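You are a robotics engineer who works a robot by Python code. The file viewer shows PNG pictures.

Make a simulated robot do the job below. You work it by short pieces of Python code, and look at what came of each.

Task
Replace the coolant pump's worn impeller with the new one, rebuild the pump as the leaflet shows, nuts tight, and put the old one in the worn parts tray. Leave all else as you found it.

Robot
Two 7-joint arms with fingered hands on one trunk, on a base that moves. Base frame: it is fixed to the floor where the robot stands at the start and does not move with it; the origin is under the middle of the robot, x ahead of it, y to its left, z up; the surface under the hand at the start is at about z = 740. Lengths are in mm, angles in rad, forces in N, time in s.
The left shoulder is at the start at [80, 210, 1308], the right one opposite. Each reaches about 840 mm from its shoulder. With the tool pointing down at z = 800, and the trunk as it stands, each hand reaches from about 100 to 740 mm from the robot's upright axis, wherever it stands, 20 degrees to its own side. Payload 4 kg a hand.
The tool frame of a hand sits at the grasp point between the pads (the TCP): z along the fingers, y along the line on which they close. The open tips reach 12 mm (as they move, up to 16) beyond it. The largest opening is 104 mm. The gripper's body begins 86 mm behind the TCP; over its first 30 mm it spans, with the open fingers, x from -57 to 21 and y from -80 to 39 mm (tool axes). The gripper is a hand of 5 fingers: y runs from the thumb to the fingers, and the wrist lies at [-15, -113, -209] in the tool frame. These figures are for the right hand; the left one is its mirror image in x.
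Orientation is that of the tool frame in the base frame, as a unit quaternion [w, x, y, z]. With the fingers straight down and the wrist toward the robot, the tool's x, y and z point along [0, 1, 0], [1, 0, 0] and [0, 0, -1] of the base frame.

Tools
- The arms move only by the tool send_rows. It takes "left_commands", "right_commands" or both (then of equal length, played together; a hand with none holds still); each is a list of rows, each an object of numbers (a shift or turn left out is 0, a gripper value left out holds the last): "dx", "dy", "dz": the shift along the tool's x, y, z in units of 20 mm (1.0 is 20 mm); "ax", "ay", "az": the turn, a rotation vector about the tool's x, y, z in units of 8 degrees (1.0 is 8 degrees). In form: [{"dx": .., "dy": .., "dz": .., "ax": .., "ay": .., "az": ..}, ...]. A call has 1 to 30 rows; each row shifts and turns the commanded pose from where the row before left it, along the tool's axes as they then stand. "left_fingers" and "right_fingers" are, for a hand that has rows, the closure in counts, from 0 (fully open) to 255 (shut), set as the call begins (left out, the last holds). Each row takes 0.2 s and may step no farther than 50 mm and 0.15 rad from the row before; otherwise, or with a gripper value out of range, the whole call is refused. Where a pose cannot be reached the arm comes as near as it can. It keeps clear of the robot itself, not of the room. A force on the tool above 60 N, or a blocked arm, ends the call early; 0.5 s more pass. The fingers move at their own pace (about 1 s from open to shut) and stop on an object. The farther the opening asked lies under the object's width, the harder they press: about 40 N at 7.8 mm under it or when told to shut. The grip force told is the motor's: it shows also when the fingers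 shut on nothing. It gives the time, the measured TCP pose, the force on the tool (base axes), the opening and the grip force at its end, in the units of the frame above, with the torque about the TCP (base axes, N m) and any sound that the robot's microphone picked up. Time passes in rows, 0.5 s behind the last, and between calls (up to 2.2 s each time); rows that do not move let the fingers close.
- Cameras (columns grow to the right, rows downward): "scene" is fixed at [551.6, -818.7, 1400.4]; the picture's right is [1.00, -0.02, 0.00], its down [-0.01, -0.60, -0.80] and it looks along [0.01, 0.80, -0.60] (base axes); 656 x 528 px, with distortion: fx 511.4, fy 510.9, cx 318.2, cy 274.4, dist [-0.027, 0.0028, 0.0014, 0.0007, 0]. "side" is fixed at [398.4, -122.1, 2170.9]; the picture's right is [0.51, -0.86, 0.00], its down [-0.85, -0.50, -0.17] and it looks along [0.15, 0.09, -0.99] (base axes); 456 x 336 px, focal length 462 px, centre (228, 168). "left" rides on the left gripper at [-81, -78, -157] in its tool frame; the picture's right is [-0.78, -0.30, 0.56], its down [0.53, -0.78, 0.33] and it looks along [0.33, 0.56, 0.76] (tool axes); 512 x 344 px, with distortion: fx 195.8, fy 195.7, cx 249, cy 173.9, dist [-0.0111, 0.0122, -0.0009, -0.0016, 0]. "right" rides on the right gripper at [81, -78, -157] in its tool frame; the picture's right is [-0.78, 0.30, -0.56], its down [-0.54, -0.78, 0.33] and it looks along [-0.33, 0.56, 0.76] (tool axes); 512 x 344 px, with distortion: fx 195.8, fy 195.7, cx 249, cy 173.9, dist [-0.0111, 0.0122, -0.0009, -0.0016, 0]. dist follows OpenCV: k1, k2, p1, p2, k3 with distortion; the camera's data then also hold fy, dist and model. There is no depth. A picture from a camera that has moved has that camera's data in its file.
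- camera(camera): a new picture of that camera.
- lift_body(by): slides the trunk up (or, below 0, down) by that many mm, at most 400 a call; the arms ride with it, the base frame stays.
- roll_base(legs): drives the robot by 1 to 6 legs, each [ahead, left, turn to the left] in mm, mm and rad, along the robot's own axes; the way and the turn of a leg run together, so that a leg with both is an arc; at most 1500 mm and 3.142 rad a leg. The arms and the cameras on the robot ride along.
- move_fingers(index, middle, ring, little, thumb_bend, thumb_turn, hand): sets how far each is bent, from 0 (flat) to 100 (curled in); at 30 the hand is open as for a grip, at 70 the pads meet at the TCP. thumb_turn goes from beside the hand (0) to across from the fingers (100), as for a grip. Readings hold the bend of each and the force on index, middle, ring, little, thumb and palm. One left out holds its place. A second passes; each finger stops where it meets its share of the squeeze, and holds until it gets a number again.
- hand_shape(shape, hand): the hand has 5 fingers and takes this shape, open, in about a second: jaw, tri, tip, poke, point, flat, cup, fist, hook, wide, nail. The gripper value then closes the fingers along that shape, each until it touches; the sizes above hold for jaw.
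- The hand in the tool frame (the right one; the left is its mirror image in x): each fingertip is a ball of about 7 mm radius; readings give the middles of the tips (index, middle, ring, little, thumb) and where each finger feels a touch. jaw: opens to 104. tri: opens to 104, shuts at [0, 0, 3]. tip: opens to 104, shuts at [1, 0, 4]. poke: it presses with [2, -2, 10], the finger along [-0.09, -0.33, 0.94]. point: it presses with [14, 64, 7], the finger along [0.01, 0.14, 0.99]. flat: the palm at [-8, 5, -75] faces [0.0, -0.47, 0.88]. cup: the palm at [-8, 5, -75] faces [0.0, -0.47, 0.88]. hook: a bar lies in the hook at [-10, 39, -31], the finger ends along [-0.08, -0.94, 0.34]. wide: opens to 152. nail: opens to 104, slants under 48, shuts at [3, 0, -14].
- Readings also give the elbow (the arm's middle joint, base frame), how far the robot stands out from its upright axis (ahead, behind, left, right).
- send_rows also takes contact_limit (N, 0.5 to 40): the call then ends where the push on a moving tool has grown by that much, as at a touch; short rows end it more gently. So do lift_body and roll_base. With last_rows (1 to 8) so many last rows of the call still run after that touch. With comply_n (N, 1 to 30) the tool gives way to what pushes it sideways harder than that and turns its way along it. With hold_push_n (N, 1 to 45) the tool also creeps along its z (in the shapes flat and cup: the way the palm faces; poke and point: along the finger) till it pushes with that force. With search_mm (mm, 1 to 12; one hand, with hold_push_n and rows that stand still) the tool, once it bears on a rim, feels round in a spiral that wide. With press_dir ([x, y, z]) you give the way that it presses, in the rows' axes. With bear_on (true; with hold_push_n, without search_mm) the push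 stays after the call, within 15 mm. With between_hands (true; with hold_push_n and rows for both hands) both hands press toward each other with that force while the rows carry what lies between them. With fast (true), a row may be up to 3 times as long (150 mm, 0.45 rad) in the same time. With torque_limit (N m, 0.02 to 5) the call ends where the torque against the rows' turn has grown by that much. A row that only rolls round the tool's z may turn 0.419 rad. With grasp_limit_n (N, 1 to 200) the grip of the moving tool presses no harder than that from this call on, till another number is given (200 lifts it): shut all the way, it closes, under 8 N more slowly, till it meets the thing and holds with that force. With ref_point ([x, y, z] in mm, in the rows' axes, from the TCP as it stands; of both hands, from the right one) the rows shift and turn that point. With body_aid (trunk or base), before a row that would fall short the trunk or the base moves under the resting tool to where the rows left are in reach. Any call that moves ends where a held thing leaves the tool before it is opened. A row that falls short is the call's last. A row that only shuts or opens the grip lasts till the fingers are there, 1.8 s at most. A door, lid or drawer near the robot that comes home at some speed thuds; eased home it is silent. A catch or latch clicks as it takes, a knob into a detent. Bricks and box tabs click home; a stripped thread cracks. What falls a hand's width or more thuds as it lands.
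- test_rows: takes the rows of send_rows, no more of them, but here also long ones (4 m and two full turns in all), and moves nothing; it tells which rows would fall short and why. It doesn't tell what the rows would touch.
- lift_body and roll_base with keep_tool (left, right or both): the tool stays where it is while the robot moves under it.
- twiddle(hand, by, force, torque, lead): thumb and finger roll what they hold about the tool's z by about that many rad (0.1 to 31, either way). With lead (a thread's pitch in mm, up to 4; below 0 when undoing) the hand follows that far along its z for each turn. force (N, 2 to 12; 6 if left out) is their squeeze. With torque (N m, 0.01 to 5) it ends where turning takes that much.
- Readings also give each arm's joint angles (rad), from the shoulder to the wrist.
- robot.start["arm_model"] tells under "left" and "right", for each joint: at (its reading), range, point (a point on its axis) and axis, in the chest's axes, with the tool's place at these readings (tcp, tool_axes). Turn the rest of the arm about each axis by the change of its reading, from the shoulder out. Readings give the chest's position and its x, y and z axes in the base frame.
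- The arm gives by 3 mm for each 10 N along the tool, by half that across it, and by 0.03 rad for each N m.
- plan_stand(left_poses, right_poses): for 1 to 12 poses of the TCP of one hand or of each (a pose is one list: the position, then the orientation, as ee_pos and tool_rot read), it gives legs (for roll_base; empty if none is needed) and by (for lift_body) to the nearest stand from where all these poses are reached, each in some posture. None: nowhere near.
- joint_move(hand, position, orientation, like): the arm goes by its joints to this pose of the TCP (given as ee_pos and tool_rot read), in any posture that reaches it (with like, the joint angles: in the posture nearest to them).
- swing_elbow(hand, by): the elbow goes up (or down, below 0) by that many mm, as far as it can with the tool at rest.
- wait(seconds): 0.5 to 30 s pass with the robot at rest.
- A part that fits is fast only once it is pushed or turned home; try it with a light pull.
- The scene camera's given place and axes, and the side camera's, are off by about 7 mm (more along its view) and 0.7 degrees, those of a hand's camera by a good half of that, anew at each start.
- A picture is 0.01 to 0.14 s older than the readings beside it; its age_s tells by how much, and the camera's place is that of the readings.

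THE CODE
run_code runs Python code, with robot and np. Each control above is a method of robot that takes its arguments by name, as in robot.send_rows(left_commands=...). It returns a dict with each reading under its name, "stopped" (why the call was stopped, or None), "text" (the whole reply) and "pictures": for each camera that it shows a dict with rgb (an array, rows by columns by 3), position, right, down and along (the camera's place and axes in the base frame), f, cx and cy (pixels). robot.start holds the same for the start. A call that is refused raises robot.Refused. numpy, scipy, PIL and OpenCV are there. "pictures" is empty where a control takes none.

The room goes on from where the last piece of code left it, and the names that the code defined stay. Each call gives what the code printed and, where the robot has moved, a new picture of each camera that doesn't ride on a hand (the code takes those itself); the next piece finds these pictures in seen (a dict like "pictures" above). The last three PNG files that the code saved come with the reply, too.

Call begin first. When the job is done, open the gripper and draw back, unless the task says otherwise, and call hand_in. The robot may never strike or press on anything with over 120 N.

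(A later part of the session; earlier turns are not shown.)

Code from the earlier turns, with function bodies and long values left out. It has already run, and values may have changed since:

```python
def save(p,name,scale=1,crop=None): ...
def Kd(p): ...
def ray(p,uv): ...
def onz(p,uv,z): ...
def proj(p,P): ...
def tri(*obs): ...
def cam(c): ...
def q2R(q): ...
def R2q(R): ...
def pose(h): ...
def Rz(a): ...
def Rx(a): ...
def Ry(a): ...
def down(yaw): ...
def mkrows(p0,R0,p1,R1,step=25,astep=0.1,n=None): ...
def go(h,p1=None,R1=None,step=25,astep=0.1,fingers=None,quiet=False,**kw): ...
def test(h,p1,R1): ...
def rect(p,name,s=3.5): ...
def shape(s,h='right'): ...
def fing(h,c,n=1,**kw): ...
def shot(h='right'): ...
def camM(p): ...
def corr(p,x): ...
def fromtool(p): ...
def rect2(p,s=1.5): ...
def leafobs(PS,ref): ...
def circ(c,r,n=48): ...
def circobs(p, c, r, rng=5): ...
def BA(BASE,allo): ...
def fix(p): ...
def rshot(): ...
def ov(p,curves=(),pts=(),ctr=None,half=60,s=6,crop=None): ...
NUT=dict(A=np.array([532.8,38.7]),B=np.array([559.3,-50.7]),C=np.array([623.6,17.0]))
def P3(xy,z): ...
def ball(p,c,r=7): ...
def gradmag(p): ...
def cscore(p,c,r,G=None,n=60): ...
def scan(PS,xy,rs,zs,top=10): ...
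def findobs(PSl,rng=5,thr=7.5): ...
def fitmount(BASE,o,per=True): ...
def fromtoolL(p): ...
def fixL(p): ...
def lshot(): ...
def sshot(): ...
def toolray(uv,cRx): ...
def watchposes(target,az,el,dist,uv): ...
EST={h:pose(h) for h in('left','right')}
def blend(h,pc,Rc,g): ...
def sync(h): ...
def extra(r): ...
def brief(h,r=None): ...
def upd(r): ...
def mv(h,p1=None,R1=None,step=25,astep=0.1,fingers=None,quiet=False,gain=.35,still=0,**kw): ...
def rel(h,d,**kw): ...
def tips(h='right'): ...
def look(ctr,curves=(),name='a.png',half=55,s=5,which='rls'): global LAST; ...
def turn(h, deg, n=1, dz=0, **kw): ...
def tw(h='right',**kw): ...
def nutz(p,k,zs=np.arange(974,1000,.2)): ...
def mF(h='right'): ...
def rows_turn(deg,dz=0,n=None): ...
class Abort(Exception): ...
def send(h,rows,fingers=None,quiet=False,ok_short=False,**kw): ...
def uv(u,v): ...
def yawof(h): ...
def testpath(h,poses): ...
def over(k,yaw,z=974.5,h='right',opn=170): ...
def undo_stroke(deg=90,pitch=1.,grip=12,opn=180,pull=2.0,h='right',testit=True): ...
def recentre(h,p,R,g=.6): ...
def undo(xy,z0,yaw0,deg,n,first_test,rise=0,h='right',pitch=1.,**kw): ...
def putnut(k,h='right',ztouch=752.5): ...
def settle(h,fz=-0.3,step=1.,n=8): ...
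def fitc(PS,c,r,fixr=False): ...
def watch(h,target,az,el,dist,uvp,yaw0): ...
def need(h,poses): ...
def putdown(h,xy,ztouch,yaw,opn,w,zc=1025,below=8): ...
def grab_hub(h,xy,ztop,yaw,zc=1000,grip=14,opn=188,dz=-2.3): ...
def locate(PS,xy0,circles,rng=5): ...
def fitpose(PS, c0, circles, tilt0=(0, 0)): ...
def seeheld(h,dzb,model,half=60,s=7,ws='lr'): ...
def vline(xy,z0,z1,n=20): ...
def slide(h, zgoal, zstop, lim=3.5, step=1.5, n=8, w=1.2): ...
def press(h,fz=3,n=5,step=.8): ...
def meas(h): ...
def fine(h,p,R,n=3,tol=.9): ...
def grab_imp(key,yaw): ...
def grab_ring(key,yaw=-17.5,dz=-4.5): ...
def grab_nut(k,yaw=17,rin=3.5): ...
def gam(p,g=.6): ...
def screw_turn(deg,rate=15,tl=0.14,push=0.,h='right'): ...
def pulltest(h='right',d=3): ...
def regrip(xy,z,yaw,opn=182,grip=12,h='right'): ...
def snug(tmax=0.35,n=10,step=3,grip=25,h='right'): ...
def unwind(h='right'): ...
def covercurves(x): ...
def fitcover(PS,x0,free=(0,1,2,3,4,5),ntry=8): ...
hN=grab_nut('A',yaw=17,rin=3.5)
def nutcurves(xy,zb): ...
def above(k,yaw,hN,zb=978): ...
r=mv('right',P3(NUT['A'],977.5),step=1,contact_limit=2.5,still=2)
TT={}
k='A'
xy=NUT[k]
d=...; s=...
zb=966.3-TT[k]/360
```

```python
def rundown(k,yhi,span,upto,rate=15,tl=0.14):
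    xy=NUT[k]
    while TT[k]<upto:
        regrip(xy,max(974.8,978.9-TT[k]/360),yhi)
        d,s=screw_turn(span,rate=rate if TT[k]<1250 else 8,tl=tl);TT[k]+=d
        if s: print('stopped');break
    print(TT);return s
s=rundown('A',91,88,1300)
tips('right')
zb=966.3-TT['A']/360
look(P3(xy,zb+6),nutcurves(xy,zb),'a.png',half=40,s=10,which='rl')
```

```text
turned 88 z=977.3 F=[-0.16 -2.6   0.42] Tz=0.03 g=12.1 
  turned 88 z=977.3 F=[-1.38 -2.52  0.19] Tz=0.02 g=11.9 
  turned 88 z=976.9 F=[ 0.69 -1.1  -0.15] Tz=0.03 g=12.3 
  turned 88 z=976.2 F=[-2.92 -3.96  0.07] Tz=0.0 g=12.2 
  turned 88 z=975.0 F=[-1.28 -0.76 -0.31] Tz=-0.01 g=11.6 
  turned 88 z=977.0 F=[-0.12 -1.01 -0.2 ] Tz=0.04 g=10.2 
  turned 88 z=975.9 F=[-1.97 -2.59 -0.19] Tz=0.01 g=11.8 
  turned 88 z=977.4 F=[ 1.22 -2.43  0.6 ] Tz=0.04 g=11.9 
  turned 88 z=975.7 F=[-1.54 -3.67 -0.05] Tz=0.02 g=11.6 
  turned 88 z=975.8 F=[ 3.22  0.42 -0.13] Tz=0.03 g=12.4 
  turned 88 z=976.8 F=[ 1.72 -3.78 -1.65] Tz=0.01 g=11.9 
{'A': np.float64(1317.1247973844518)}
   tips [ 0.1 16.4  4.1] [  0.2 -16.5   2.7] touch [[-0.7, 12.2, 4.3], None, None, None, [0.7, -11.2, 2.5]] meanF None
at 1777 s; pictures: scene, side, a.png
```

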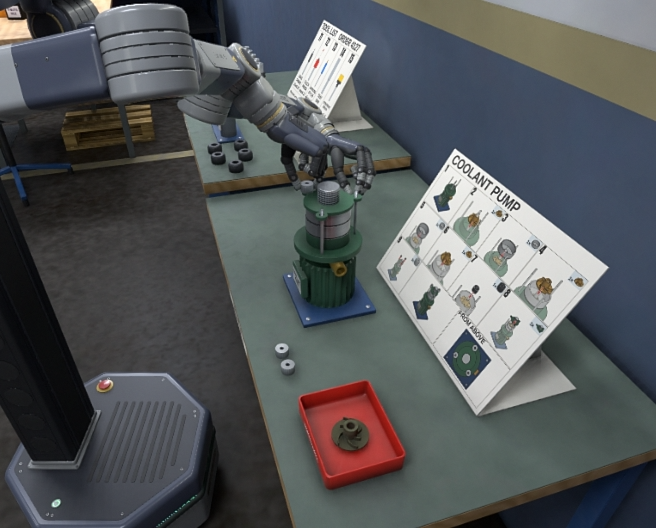

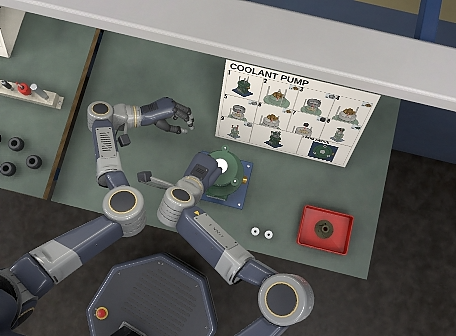

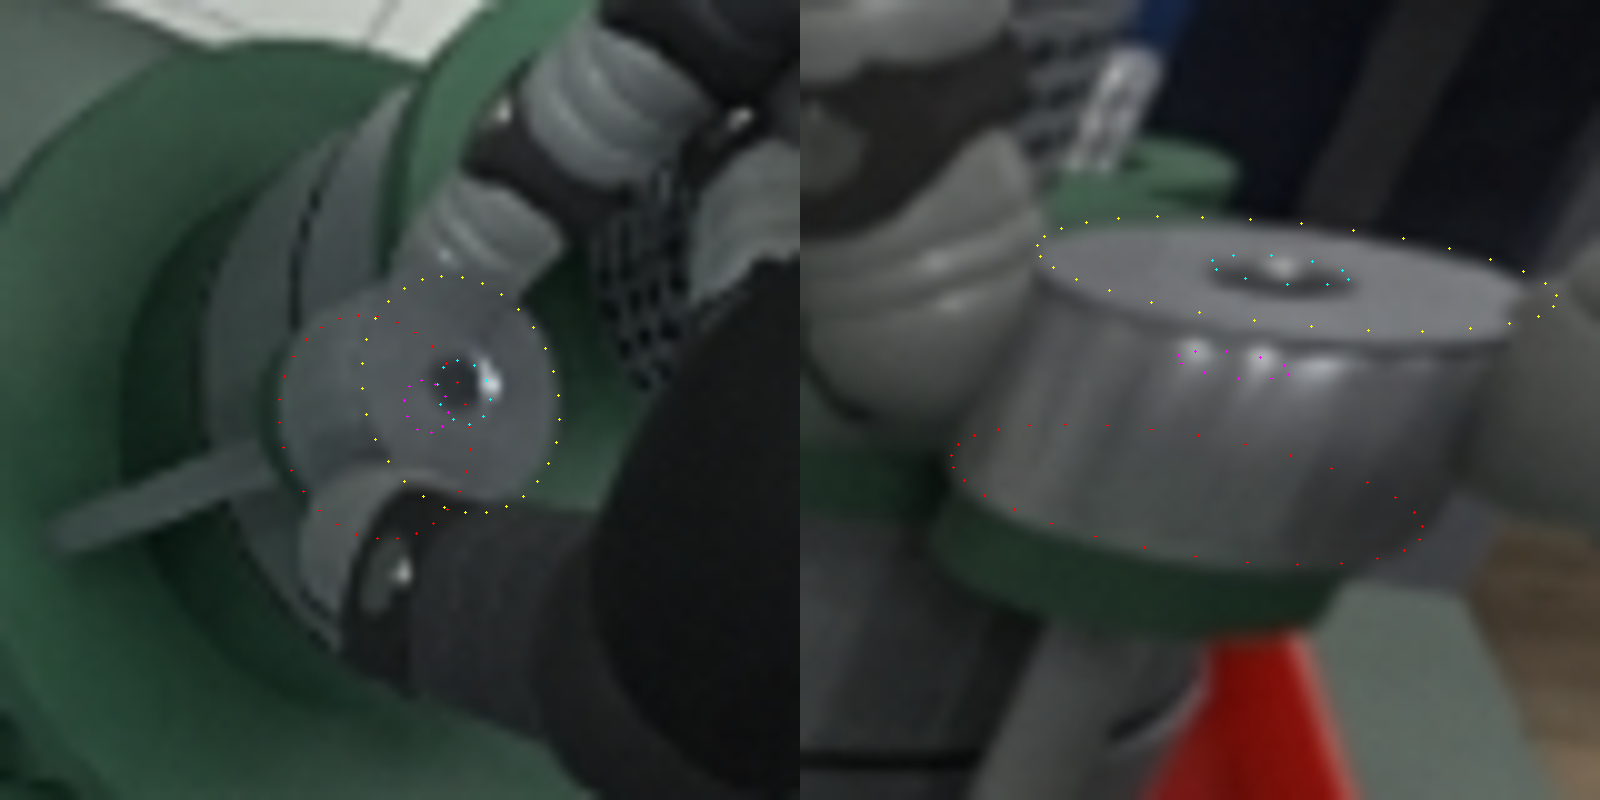

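```python
def leave(k,yaw=None):
    p,R=EST['right']
    send('right',[{}]*4,fingers=180,quiet=True)
    sync('right')
    mv('right',P3(NUT[k],995),step=5,quiet=True)
    mv('right',P3(NUT[k],1030),quiet=True)
leave('A')
mv('right',P3([500,-100],1030),down(17),quiet=True)
hN=grab_nut('C',yaw=17,rin=3.5);print(hN)
above('C',99,hN)
```

```text
C [ 486.02 -167.96] [-1.   1.5]
  fine err [ 0.49 -0.63 -0.88]
[1792.0] r p=[ 485.8 -168.5  753.2] yaw=16.7 tilt=[0.004, -0.001] F=[0.0, 0.4, 0.0] T=[0.03, 0.0, -0.02] w=36.3 g=0.0 ff=(0.0, 0.1, 0.0)
  fine err [-0.1  -0.04 -0.55]
[1794.6] r p=[ 485.9 -168.6  753.2] yaw=16.7 tilt=[0.004, -0.001] F=[0.6, -0.1, -0.5] T=[-0.01, 0.03, -0.01] w=21.1 g=11.9 ff=(10.2, 0.1, 10.2)
   tips [ 0.6 16.8  4.3] [ -0.8 -14.6   1.9] touch [[1.0, 11.8, 3.1], None, None, None, [-0.2, -9.3, 2.5]] meanF None
  F [ 0.06 -0.05  0.1 ]
  weight [ 0.04 -0.29 -0.45]
12.698184513396768
  fine err [ 0.25 -2.02  0.66]
   tips [ 0.1 15.6  2.7] [  1.1 -16.    2.1] touch [[0.4, 11.7, 2.4], None, None, None, [0.8, -9.7, 1.7]] meanF None
at 1807 s; pictures: scene, side, c.png, a.png
```

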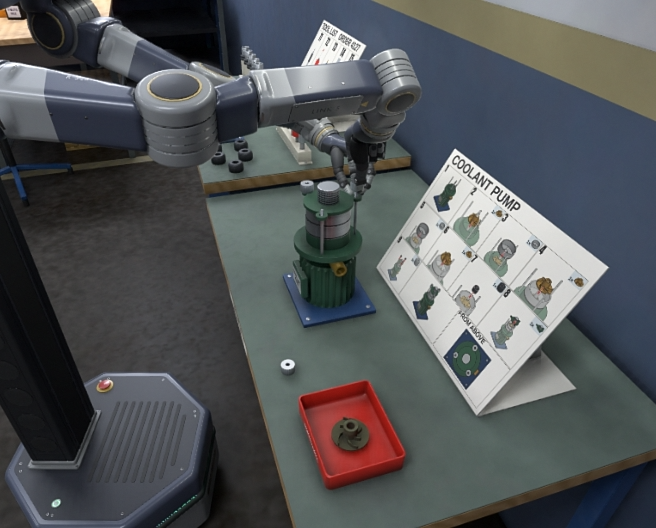

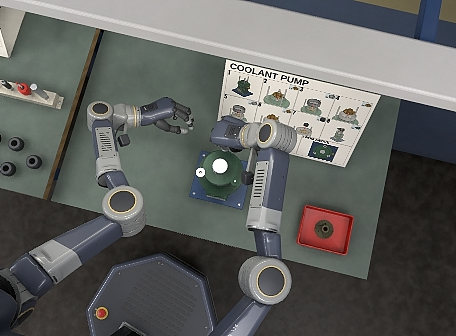

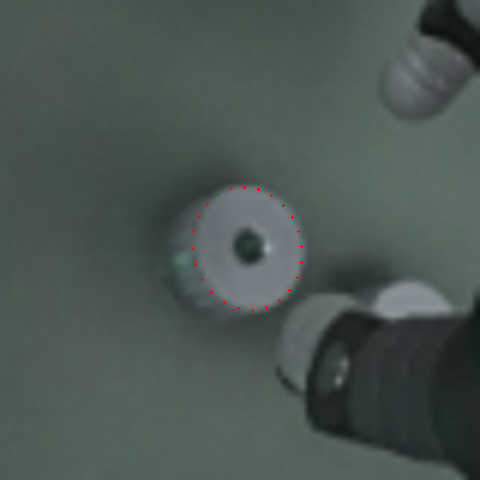

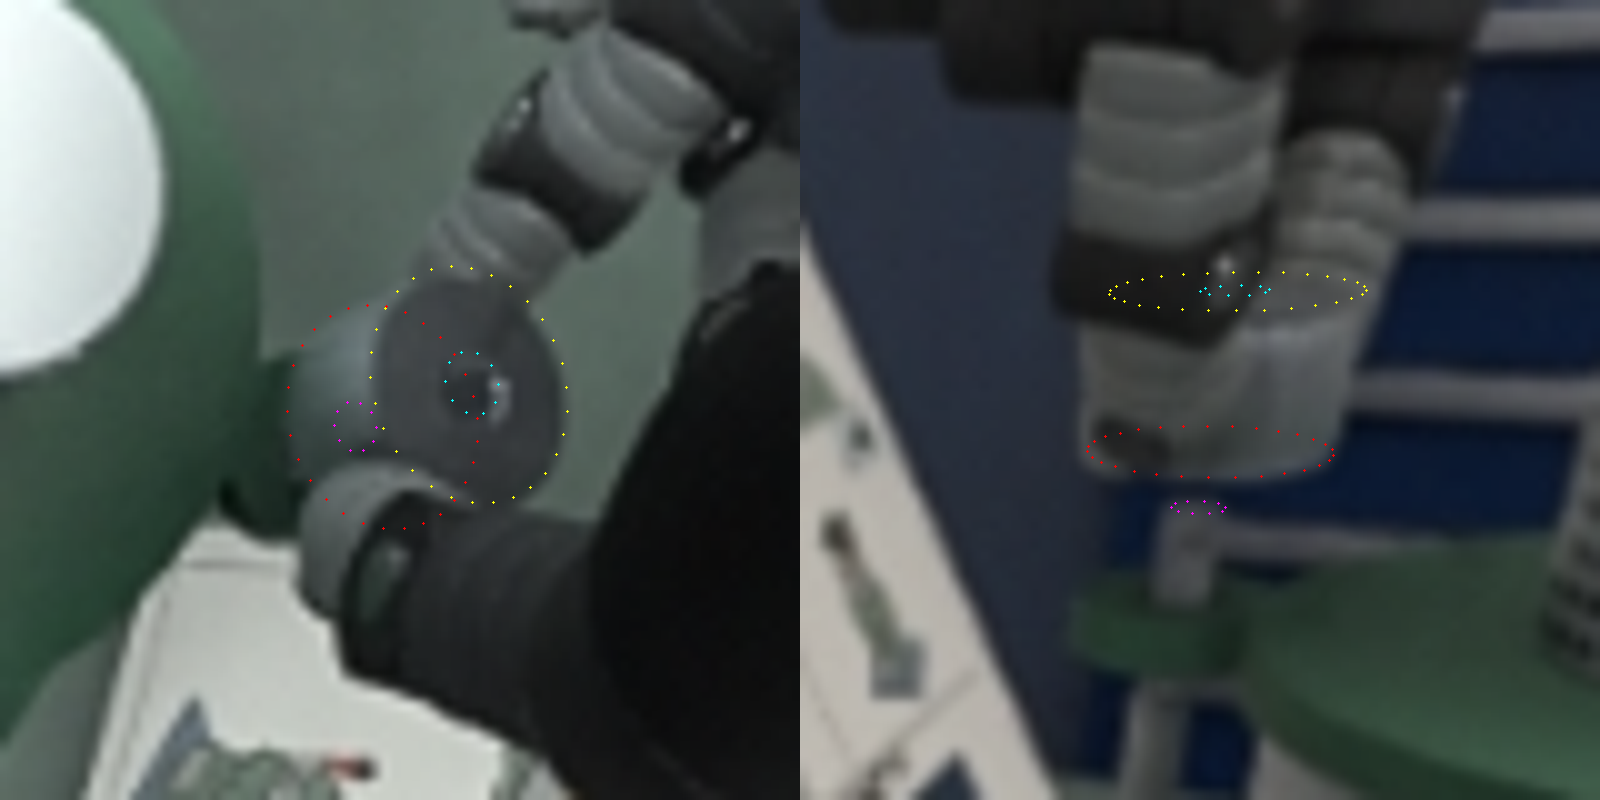

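```python
k='C';xy=NUT[k]+[0.7,0.2]
fine('right',P3(xy,974.5+hN),down(97))
look(P3(xy,974.5+4),nutcurves(xy,974.5),'b.png',half=40,s=10,which='rl')
r=mv('right',P3(xy,965.0+hN),step=1,contact_limit=2.5,still=2)
print(r['stopped']); tips('right'); print(mF('right'))
zb=meas('right')[0][2]-hN;print('nut bottom',zb)
look(P3(xy,zb+6),nutcurves(xy,zb),'a.png',half=40,s=10,which='rl')
```

```text
fine err [ 1.62  0.64 -0.14]
[1810.0] r p=[626.7  17.9 985.8] yaw=96.9 tilt=[0.0, -0.002] F=[-0.7, -0.2, 0.3] T=[0.02, 0.0, 0.01] w=20.5 g=11.7 ff=(10.4, 0.1, 9.9) STOP=stopped in row 6 (right hand): the force on the tool changed by as much as was asked; the 
stopped in row 6 (right hand): the force on the tool changed by as much as was asked; the commanded pose now lies on the row's line, as far along as the tool got
   tips [ 2.2 15.   2.7] [  0.3 -16.6   2.5] touch [[1.0, 11.6, 2.3], None, None, None, [-0.1, -11.1, 2.5]] meanF None
[-0.7 -0.2  0.3]
nut bottom 973.0083147133565
at 1810 s; pictures: scene, side, b.png, a.png
```

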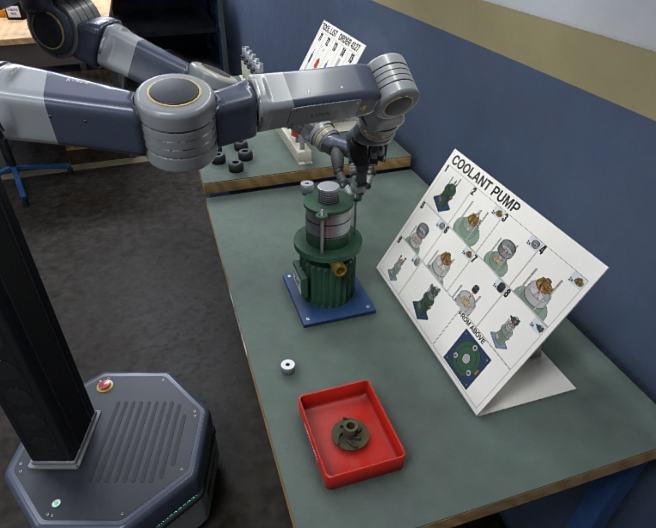

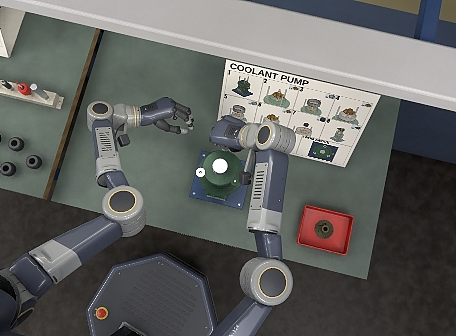

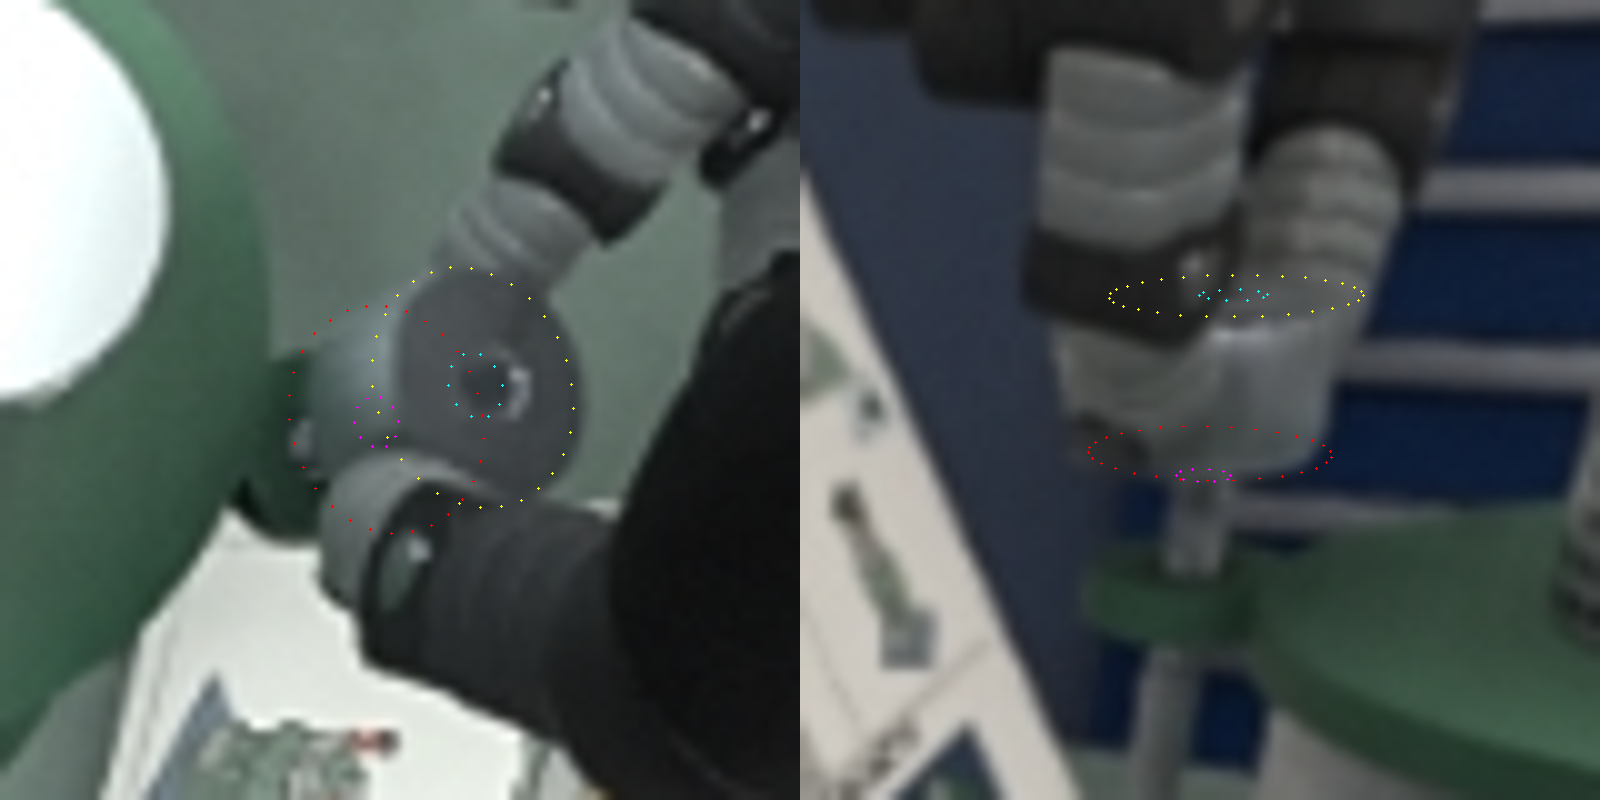

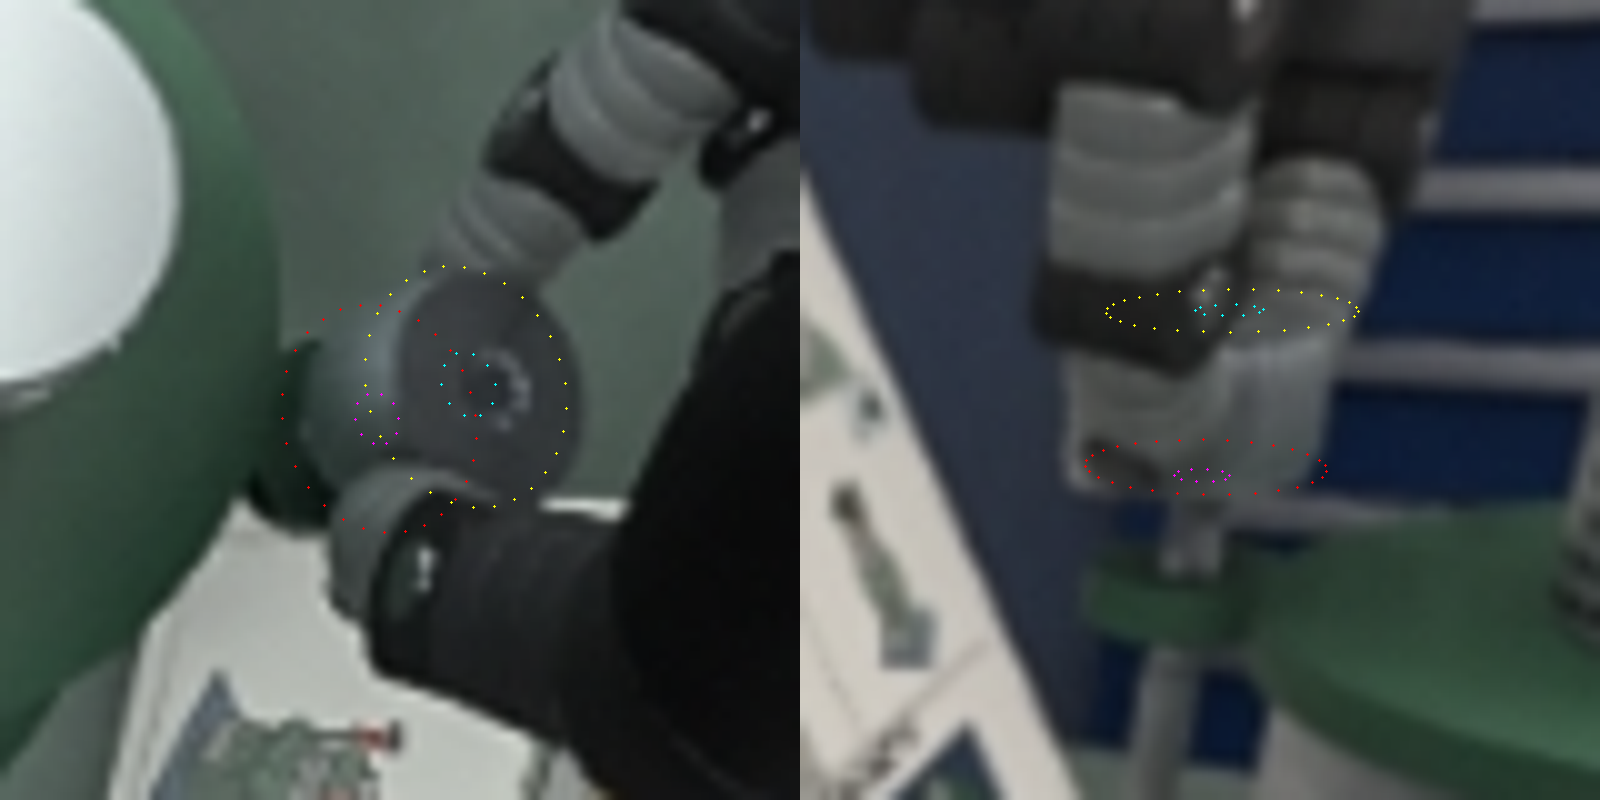

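```python
xy=NUT['C']+[0.2,0.2]
sync('right')
for i in range(4):
    pm,Rm=meas('right'); e=P3(xy,973.3+hN)-pm
    print(e)
    if np.linalg.norm(e[:2])<.7: break
    rel('right',e*.8,gain=0,quiet=True,still=2)
look(P3(xy,977),nutcurves(xy,973.3),'b.png',half=40,s=10,which='rl')
r=rel('right',[0,0,-(meas('right')[0][2]-965.2-hN)],step=.8,contact_limit=2.5,still=2)
print(r['stopped']); tips('right'); print(mF('right'))
zb=meas('right')[0][2]-hN;print('nut bottom',zb)
look(P3(xy,zb+6),nutcurves(xy,zb),'a.png',half=40,s=10,which='rl')
```

```text
[-2.64 -0.98  0.29]
[-0.02  0.72  1.31]
[ 0.44  0.55 -0.22]
[ 0.35  0.04 -0.26]
[1815.1] r p=[623.1  15.9 979.5] yaw=96.9 tilt=[0.0, -0.002] F=[-1.2, -1.3, 0.3] T=[-0.03, 0.0, 0.04] w=20.8 g=12.0 ff=(9.9, 0.1, 11.2) STOP=stopped in row 11 (right hand): the force on the tool changed by as much as was asked; the
stopped in row 11 (right hand): the force on the tool changed by as much as was asked; the commanded pose now lies on the row's line, as far along as the tool got
   tips [-0.2 15.1  2.6] [  1.1 -16.7   3.1] touch [[1.2, 11.0, 3.1], None, None, None, [0.6, -10.4, 3.4]] meanF None
[-1.2 -1.3  0.3]
nut bottom 966.4138885604291
at 1815 s; pictures: scene, side, b.png, a.png
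```

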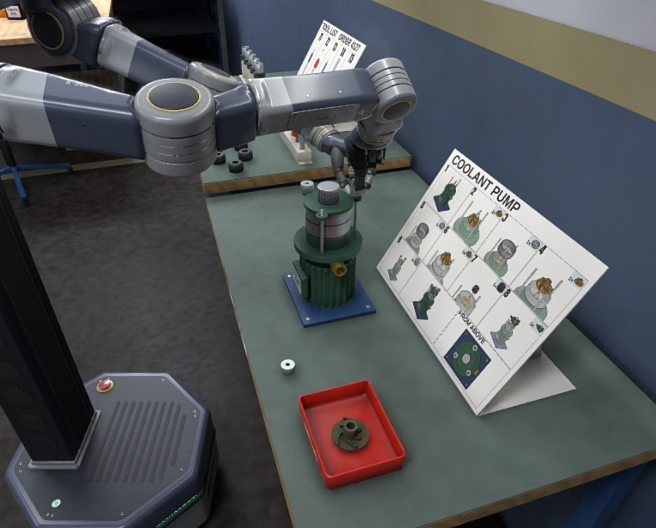

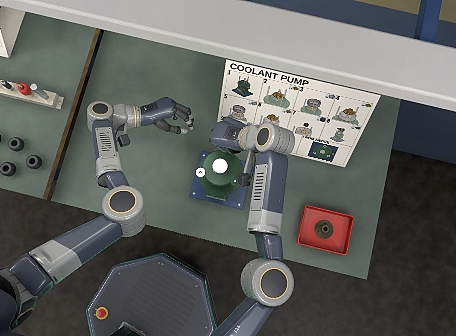

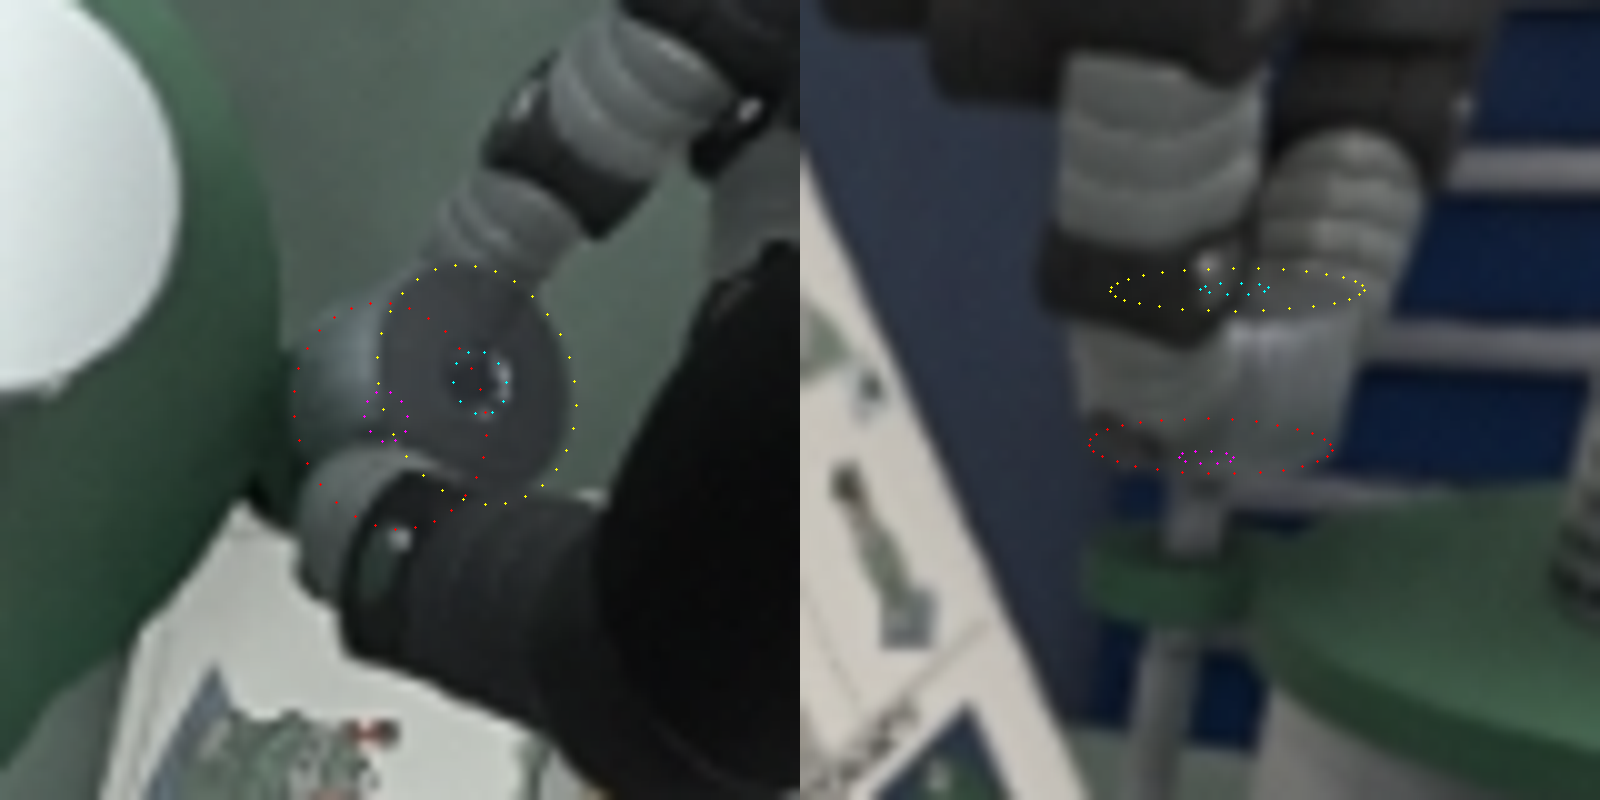

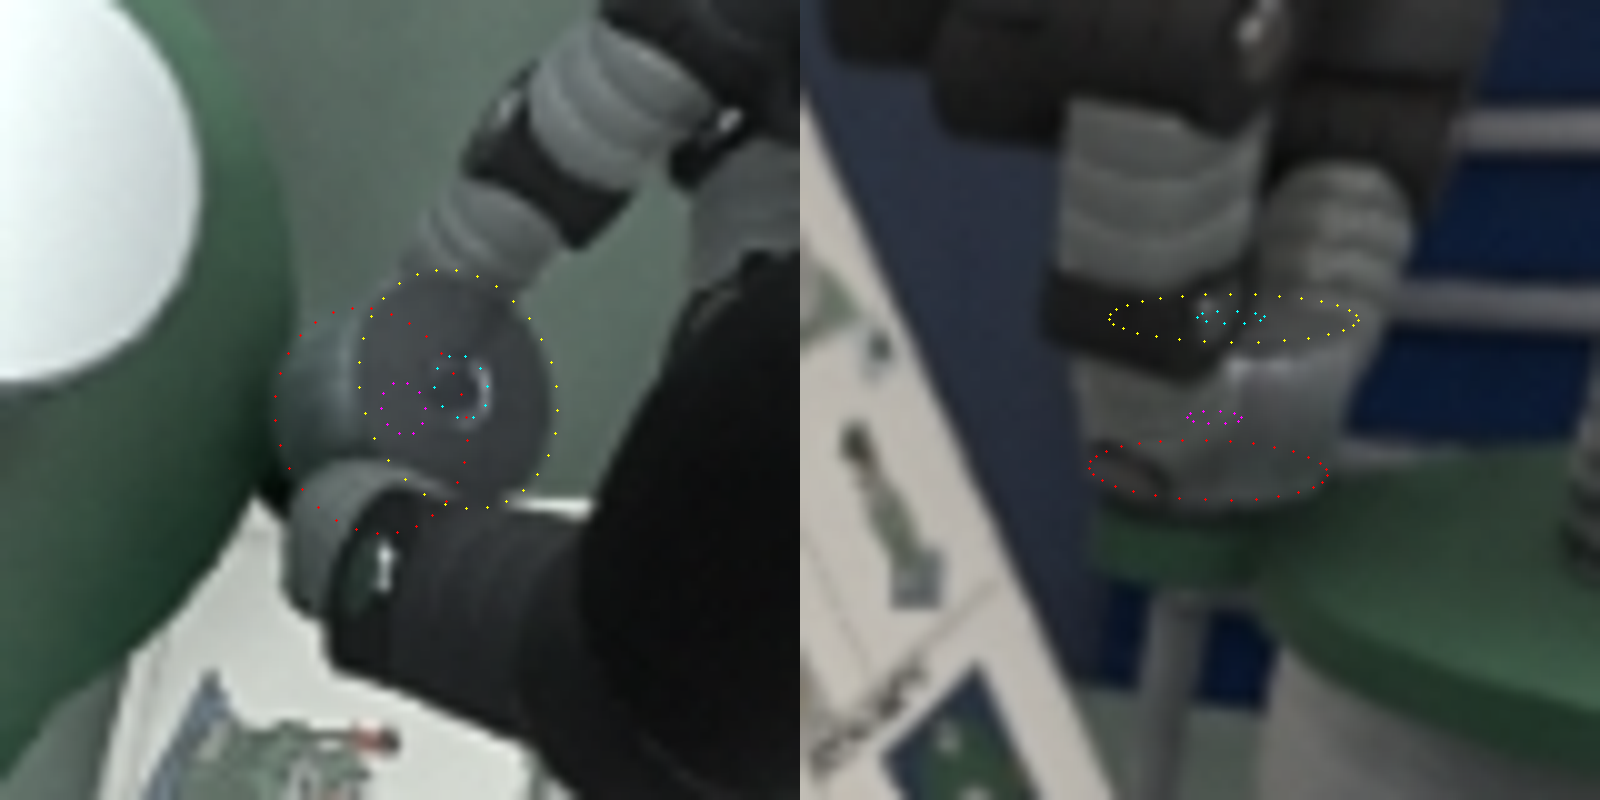

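```python
k='C';xy=NUT[k];sync('right')
d,s=screw_turn(41,push=1.5);TT[k]=d
for i in range(5):
    if s: break
    regrip(xy,978.9-TT[k]/360,100)
    d,s=screw_turn(45,push=1.1);TT[k]+=d
print(TT);pulltest();tips('right')
zb=966.3-TT[k]/360
look(P3(xy,zb+6),nutcurves(xy,zb),'a.png',half=40,s=10,which='rl')
```

```text
turned 41 z=978.5 F=[-0.94 -0.17  2.38] Tz=0.03 g=12.3 
  turned 45 z=977.6 F=[0.4  0.93 1.49] Tz=0.04 g=11.1 
  turned 45 z=977.9 F=[2.57 1.43 1.88] Tz=0.03 g=12.3 
  turned 45 z=977.4 F=[ 0.21 -0.32  0.  ] Tz=0.05 g=12.1 
  turned 45 z=978.4 F=[ 3.99 -1.44  1.19] Tz=0.03 g=12.4 
  turned 45 z=979.0 F=[3.78 0.06 2.34] Tz=0.04 g=12.2 
{'A': np.float64(1317.1247973844518), 'C': np.float64(264.8942088211943)}
  pull -1.13
   tips [ 1.9 14.7  3.3] [  1.3 -17.    2.8] touch [[1.1, 10.5, 4.2], None, None, None, [2.1, -11.9, 2.6]] meanF None
at 1855 s; pictures: scene, side, a.png
```

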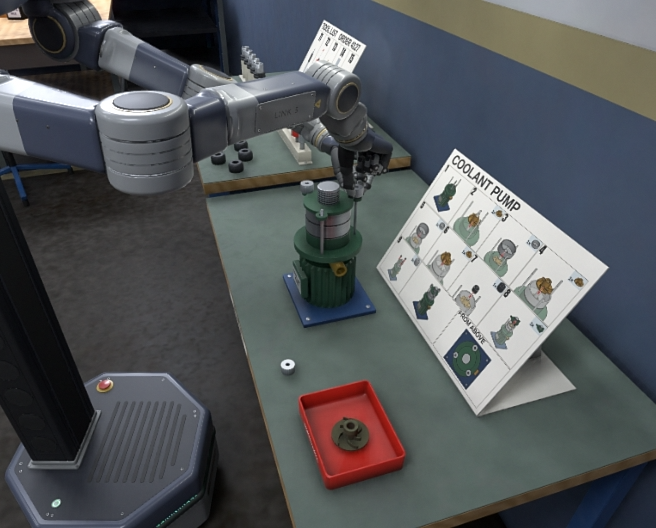

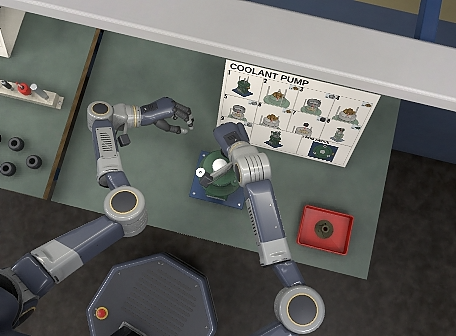

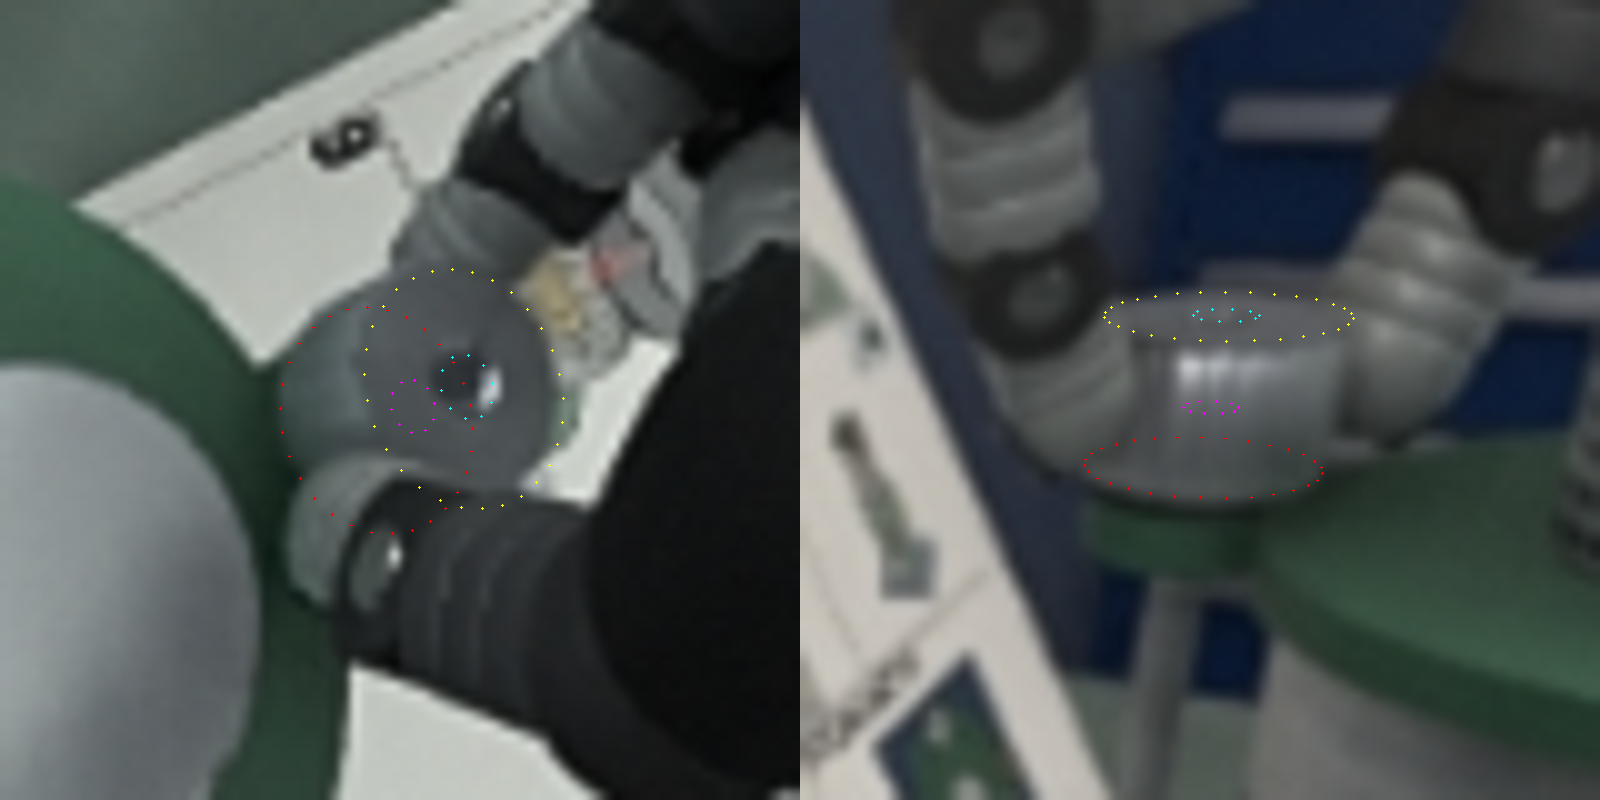

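```python
f=pulltest(d=5)
if f<-2:
    s=rundown('C',100,45,1280)
tips('right')
zb=966.3-TT['C']/360
look(P3(xy,zb+6),nutcurves(xy,zb),'a.png',half=40,s=10,which='rl')
```

```text
pull -4.1
  turned 45 z=978.6 F=[1.34 0.08 0.15] Tz=0.07 g=11.8 
  turned 45 z=977.8 F=[ 2.1   0.45 -0.22] Tz=0.03 g=12.1 
  turned 45 z=977.4 F=[ 4.92  0.06 -0.19] Tz=-0.01 g=12.0 
  turned 45 z=978.4 F=[2.33 0.55 0.27] Tz=-0.01 g=12.1 
  turned 45 z=976.8 F=[ 2.92  2.   -0.28] Tz=0.05 g=12.3 
  turned 45 z=977.1 F=[ 2.09 -0.17  0.6 ] Tz=0.01 g=12.5 
  turned 45 z=977.0 F=[ 3.11  0.38 -0.14] Tz=0.0 g=12.7 
  turned 45 z=977.0 F=[2.55 0.45 0.61] Tz=0.03 g=11.7 
  turned 45 z=976.0 F=[0.14 0.77 0.18] Tz=0.03 g=11.8 
  turned 45 z=975.2 F=[ 2.4   0.33 -0.07] Tz=0.05 g=12.0 
  turned 45 z=976.0 F=[ 1.03 -0.11 -0.18] Tz=0.07 g=12.0 
  turned 45 z=976.4 F=[2.6  2.11 0.57] Tz=0.03 g=11.8 
  turned 45 z=975.6 F=[ 1.61  0.05 -0.4 ] Tz=0.04 g=12.0 
  turned 45 z=977.7 F=[2.35 1.1  0.35] Tz=0.0 g=12.3 
  turned 45 z=975.0 F=[1.98 0.11 0.05] Tz=0.05 g=12.0 
  turned 45 z=977.1 F=[ 3.45 -1.97  0.15] Tz=0.0 g=11.9 
  turned 45 z=975.4 F=[ 2.52  3.08 -0.11] Tz=0.05 g=12.6 
  turned 45 z=976.8 F=[ 2.68 -0.47 -0.22] Tz=0.03 g=12.0 
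  turned 45 z=976.0 F=[ 2.55  0.33 -0.01] Tz=0.04 g=11.6 
  turned 45 z=976.6 F=[ 2.5   1.35 -0.04] Tz=0.07 g=12.4 
  turned 45 z=973.1 F=[ 2.46  0.22 -0.28] Tz=0.02 g=12.1 
  turned 45 z=974.4 F=[2.42 0.28 0.29] Tz=0.02 g=11.4 
  turned 45 z=975.5 F=[ 1.5  -0.35 -0.07] Tz=0.02 g=12.3 
{'A': np.float64(1317.1247973844518), 'C': np.float64(1300.797065665562)}
   tips [ 1.  15.3  4.2] [ -0.5 -15.6   3.1] touch [[1.0, 11.3, 4.6], None, None, None, [0.3, -10.7, 3.0]] meanF None
at 2010 s; pictures: scene, side, a.png
```

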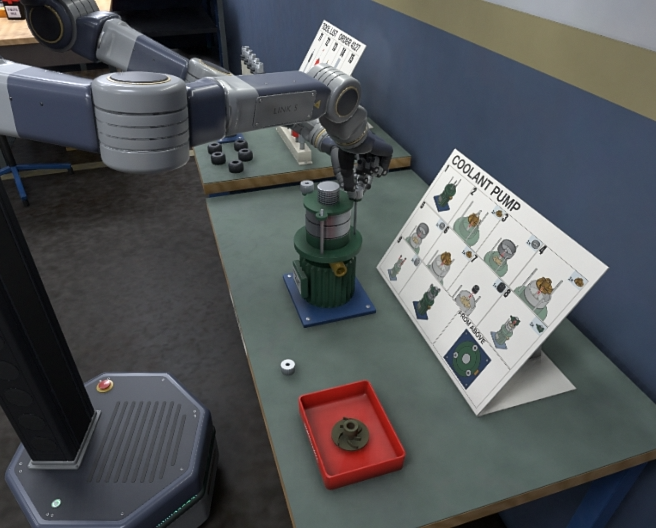

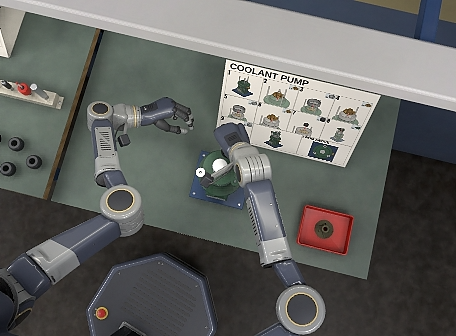

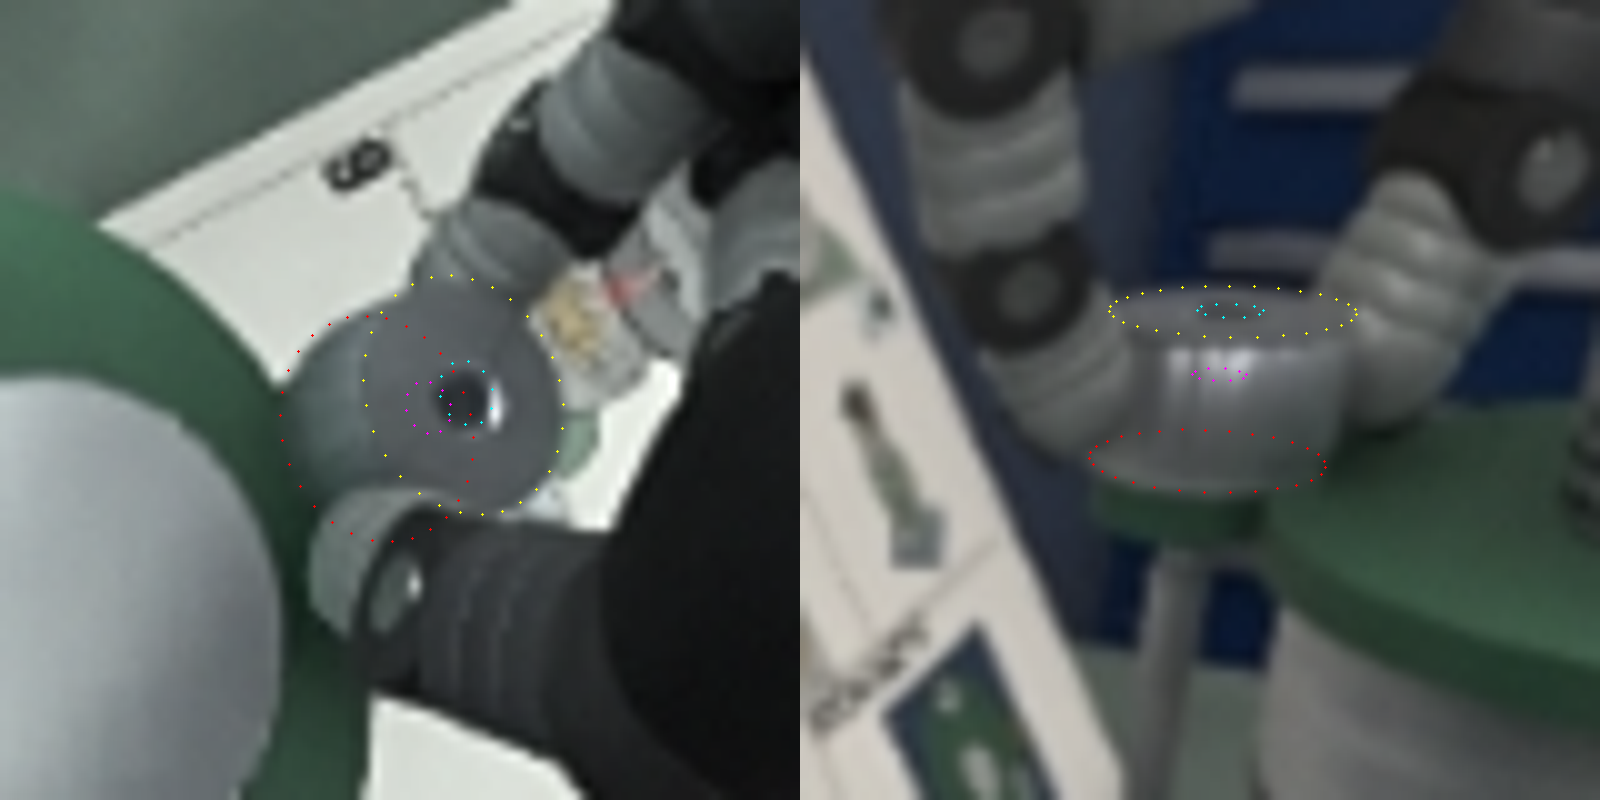

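```python
leave('C')
mv('right',P3([520,-130],1030),down(17),quiet=True)
hN=grab_nut('B',yaw=17,rin=3.5);print(hN)
above('B',30,hN)
```

```text
B [ 498.13 -207.81] [-0.25  0.  ]
  fine err [ 0.43 -0.49 -0.54]
[2024.6] r p=[ 498.2 -208.1  753.4] yaw=17.0 tilt=[-0.0, 0.01] F=[-0.2, 0.4, 0.6] T=[0.03, -0.04, -0.01] w=34.5 g=0.0 ff=(0.0, 0.1, 0.1)
  fine err [-0.17 -0.5  -0.26]
[2027.9] r p=[ 498.3 -209.   753.1] yaw=17.0 tilt=[-0.002, -0.003] F=[0.6, 0.2, -0.7] T=[0.02, -0.01, 0.0] w=18.1 g=12.1 ff=(10.9, 0.0, 10.9)
   tips [ 0.8 14.8  4.1] [  0.2 -16.    2.2] touch [[0.4, 10.9, 4.7], None, None, None, [0.2, -10.9, 2.8]] meanF None
  F [-0.04  0.02  0.04]
  weight [ 0.18 -0.02 -0.7 ]
12.839554155603423
  fine err [-0.79 -0.18  0.26]
   tips [ 0.1 15.   4.1] [  1.  -16.6   2.8] touch [[0.4, 10.2, 3.8], None, None, None, [0.9, -10.7, 3.5]] meanF None
at 2037 s; pictures: scene, side, c.png, a.png
```

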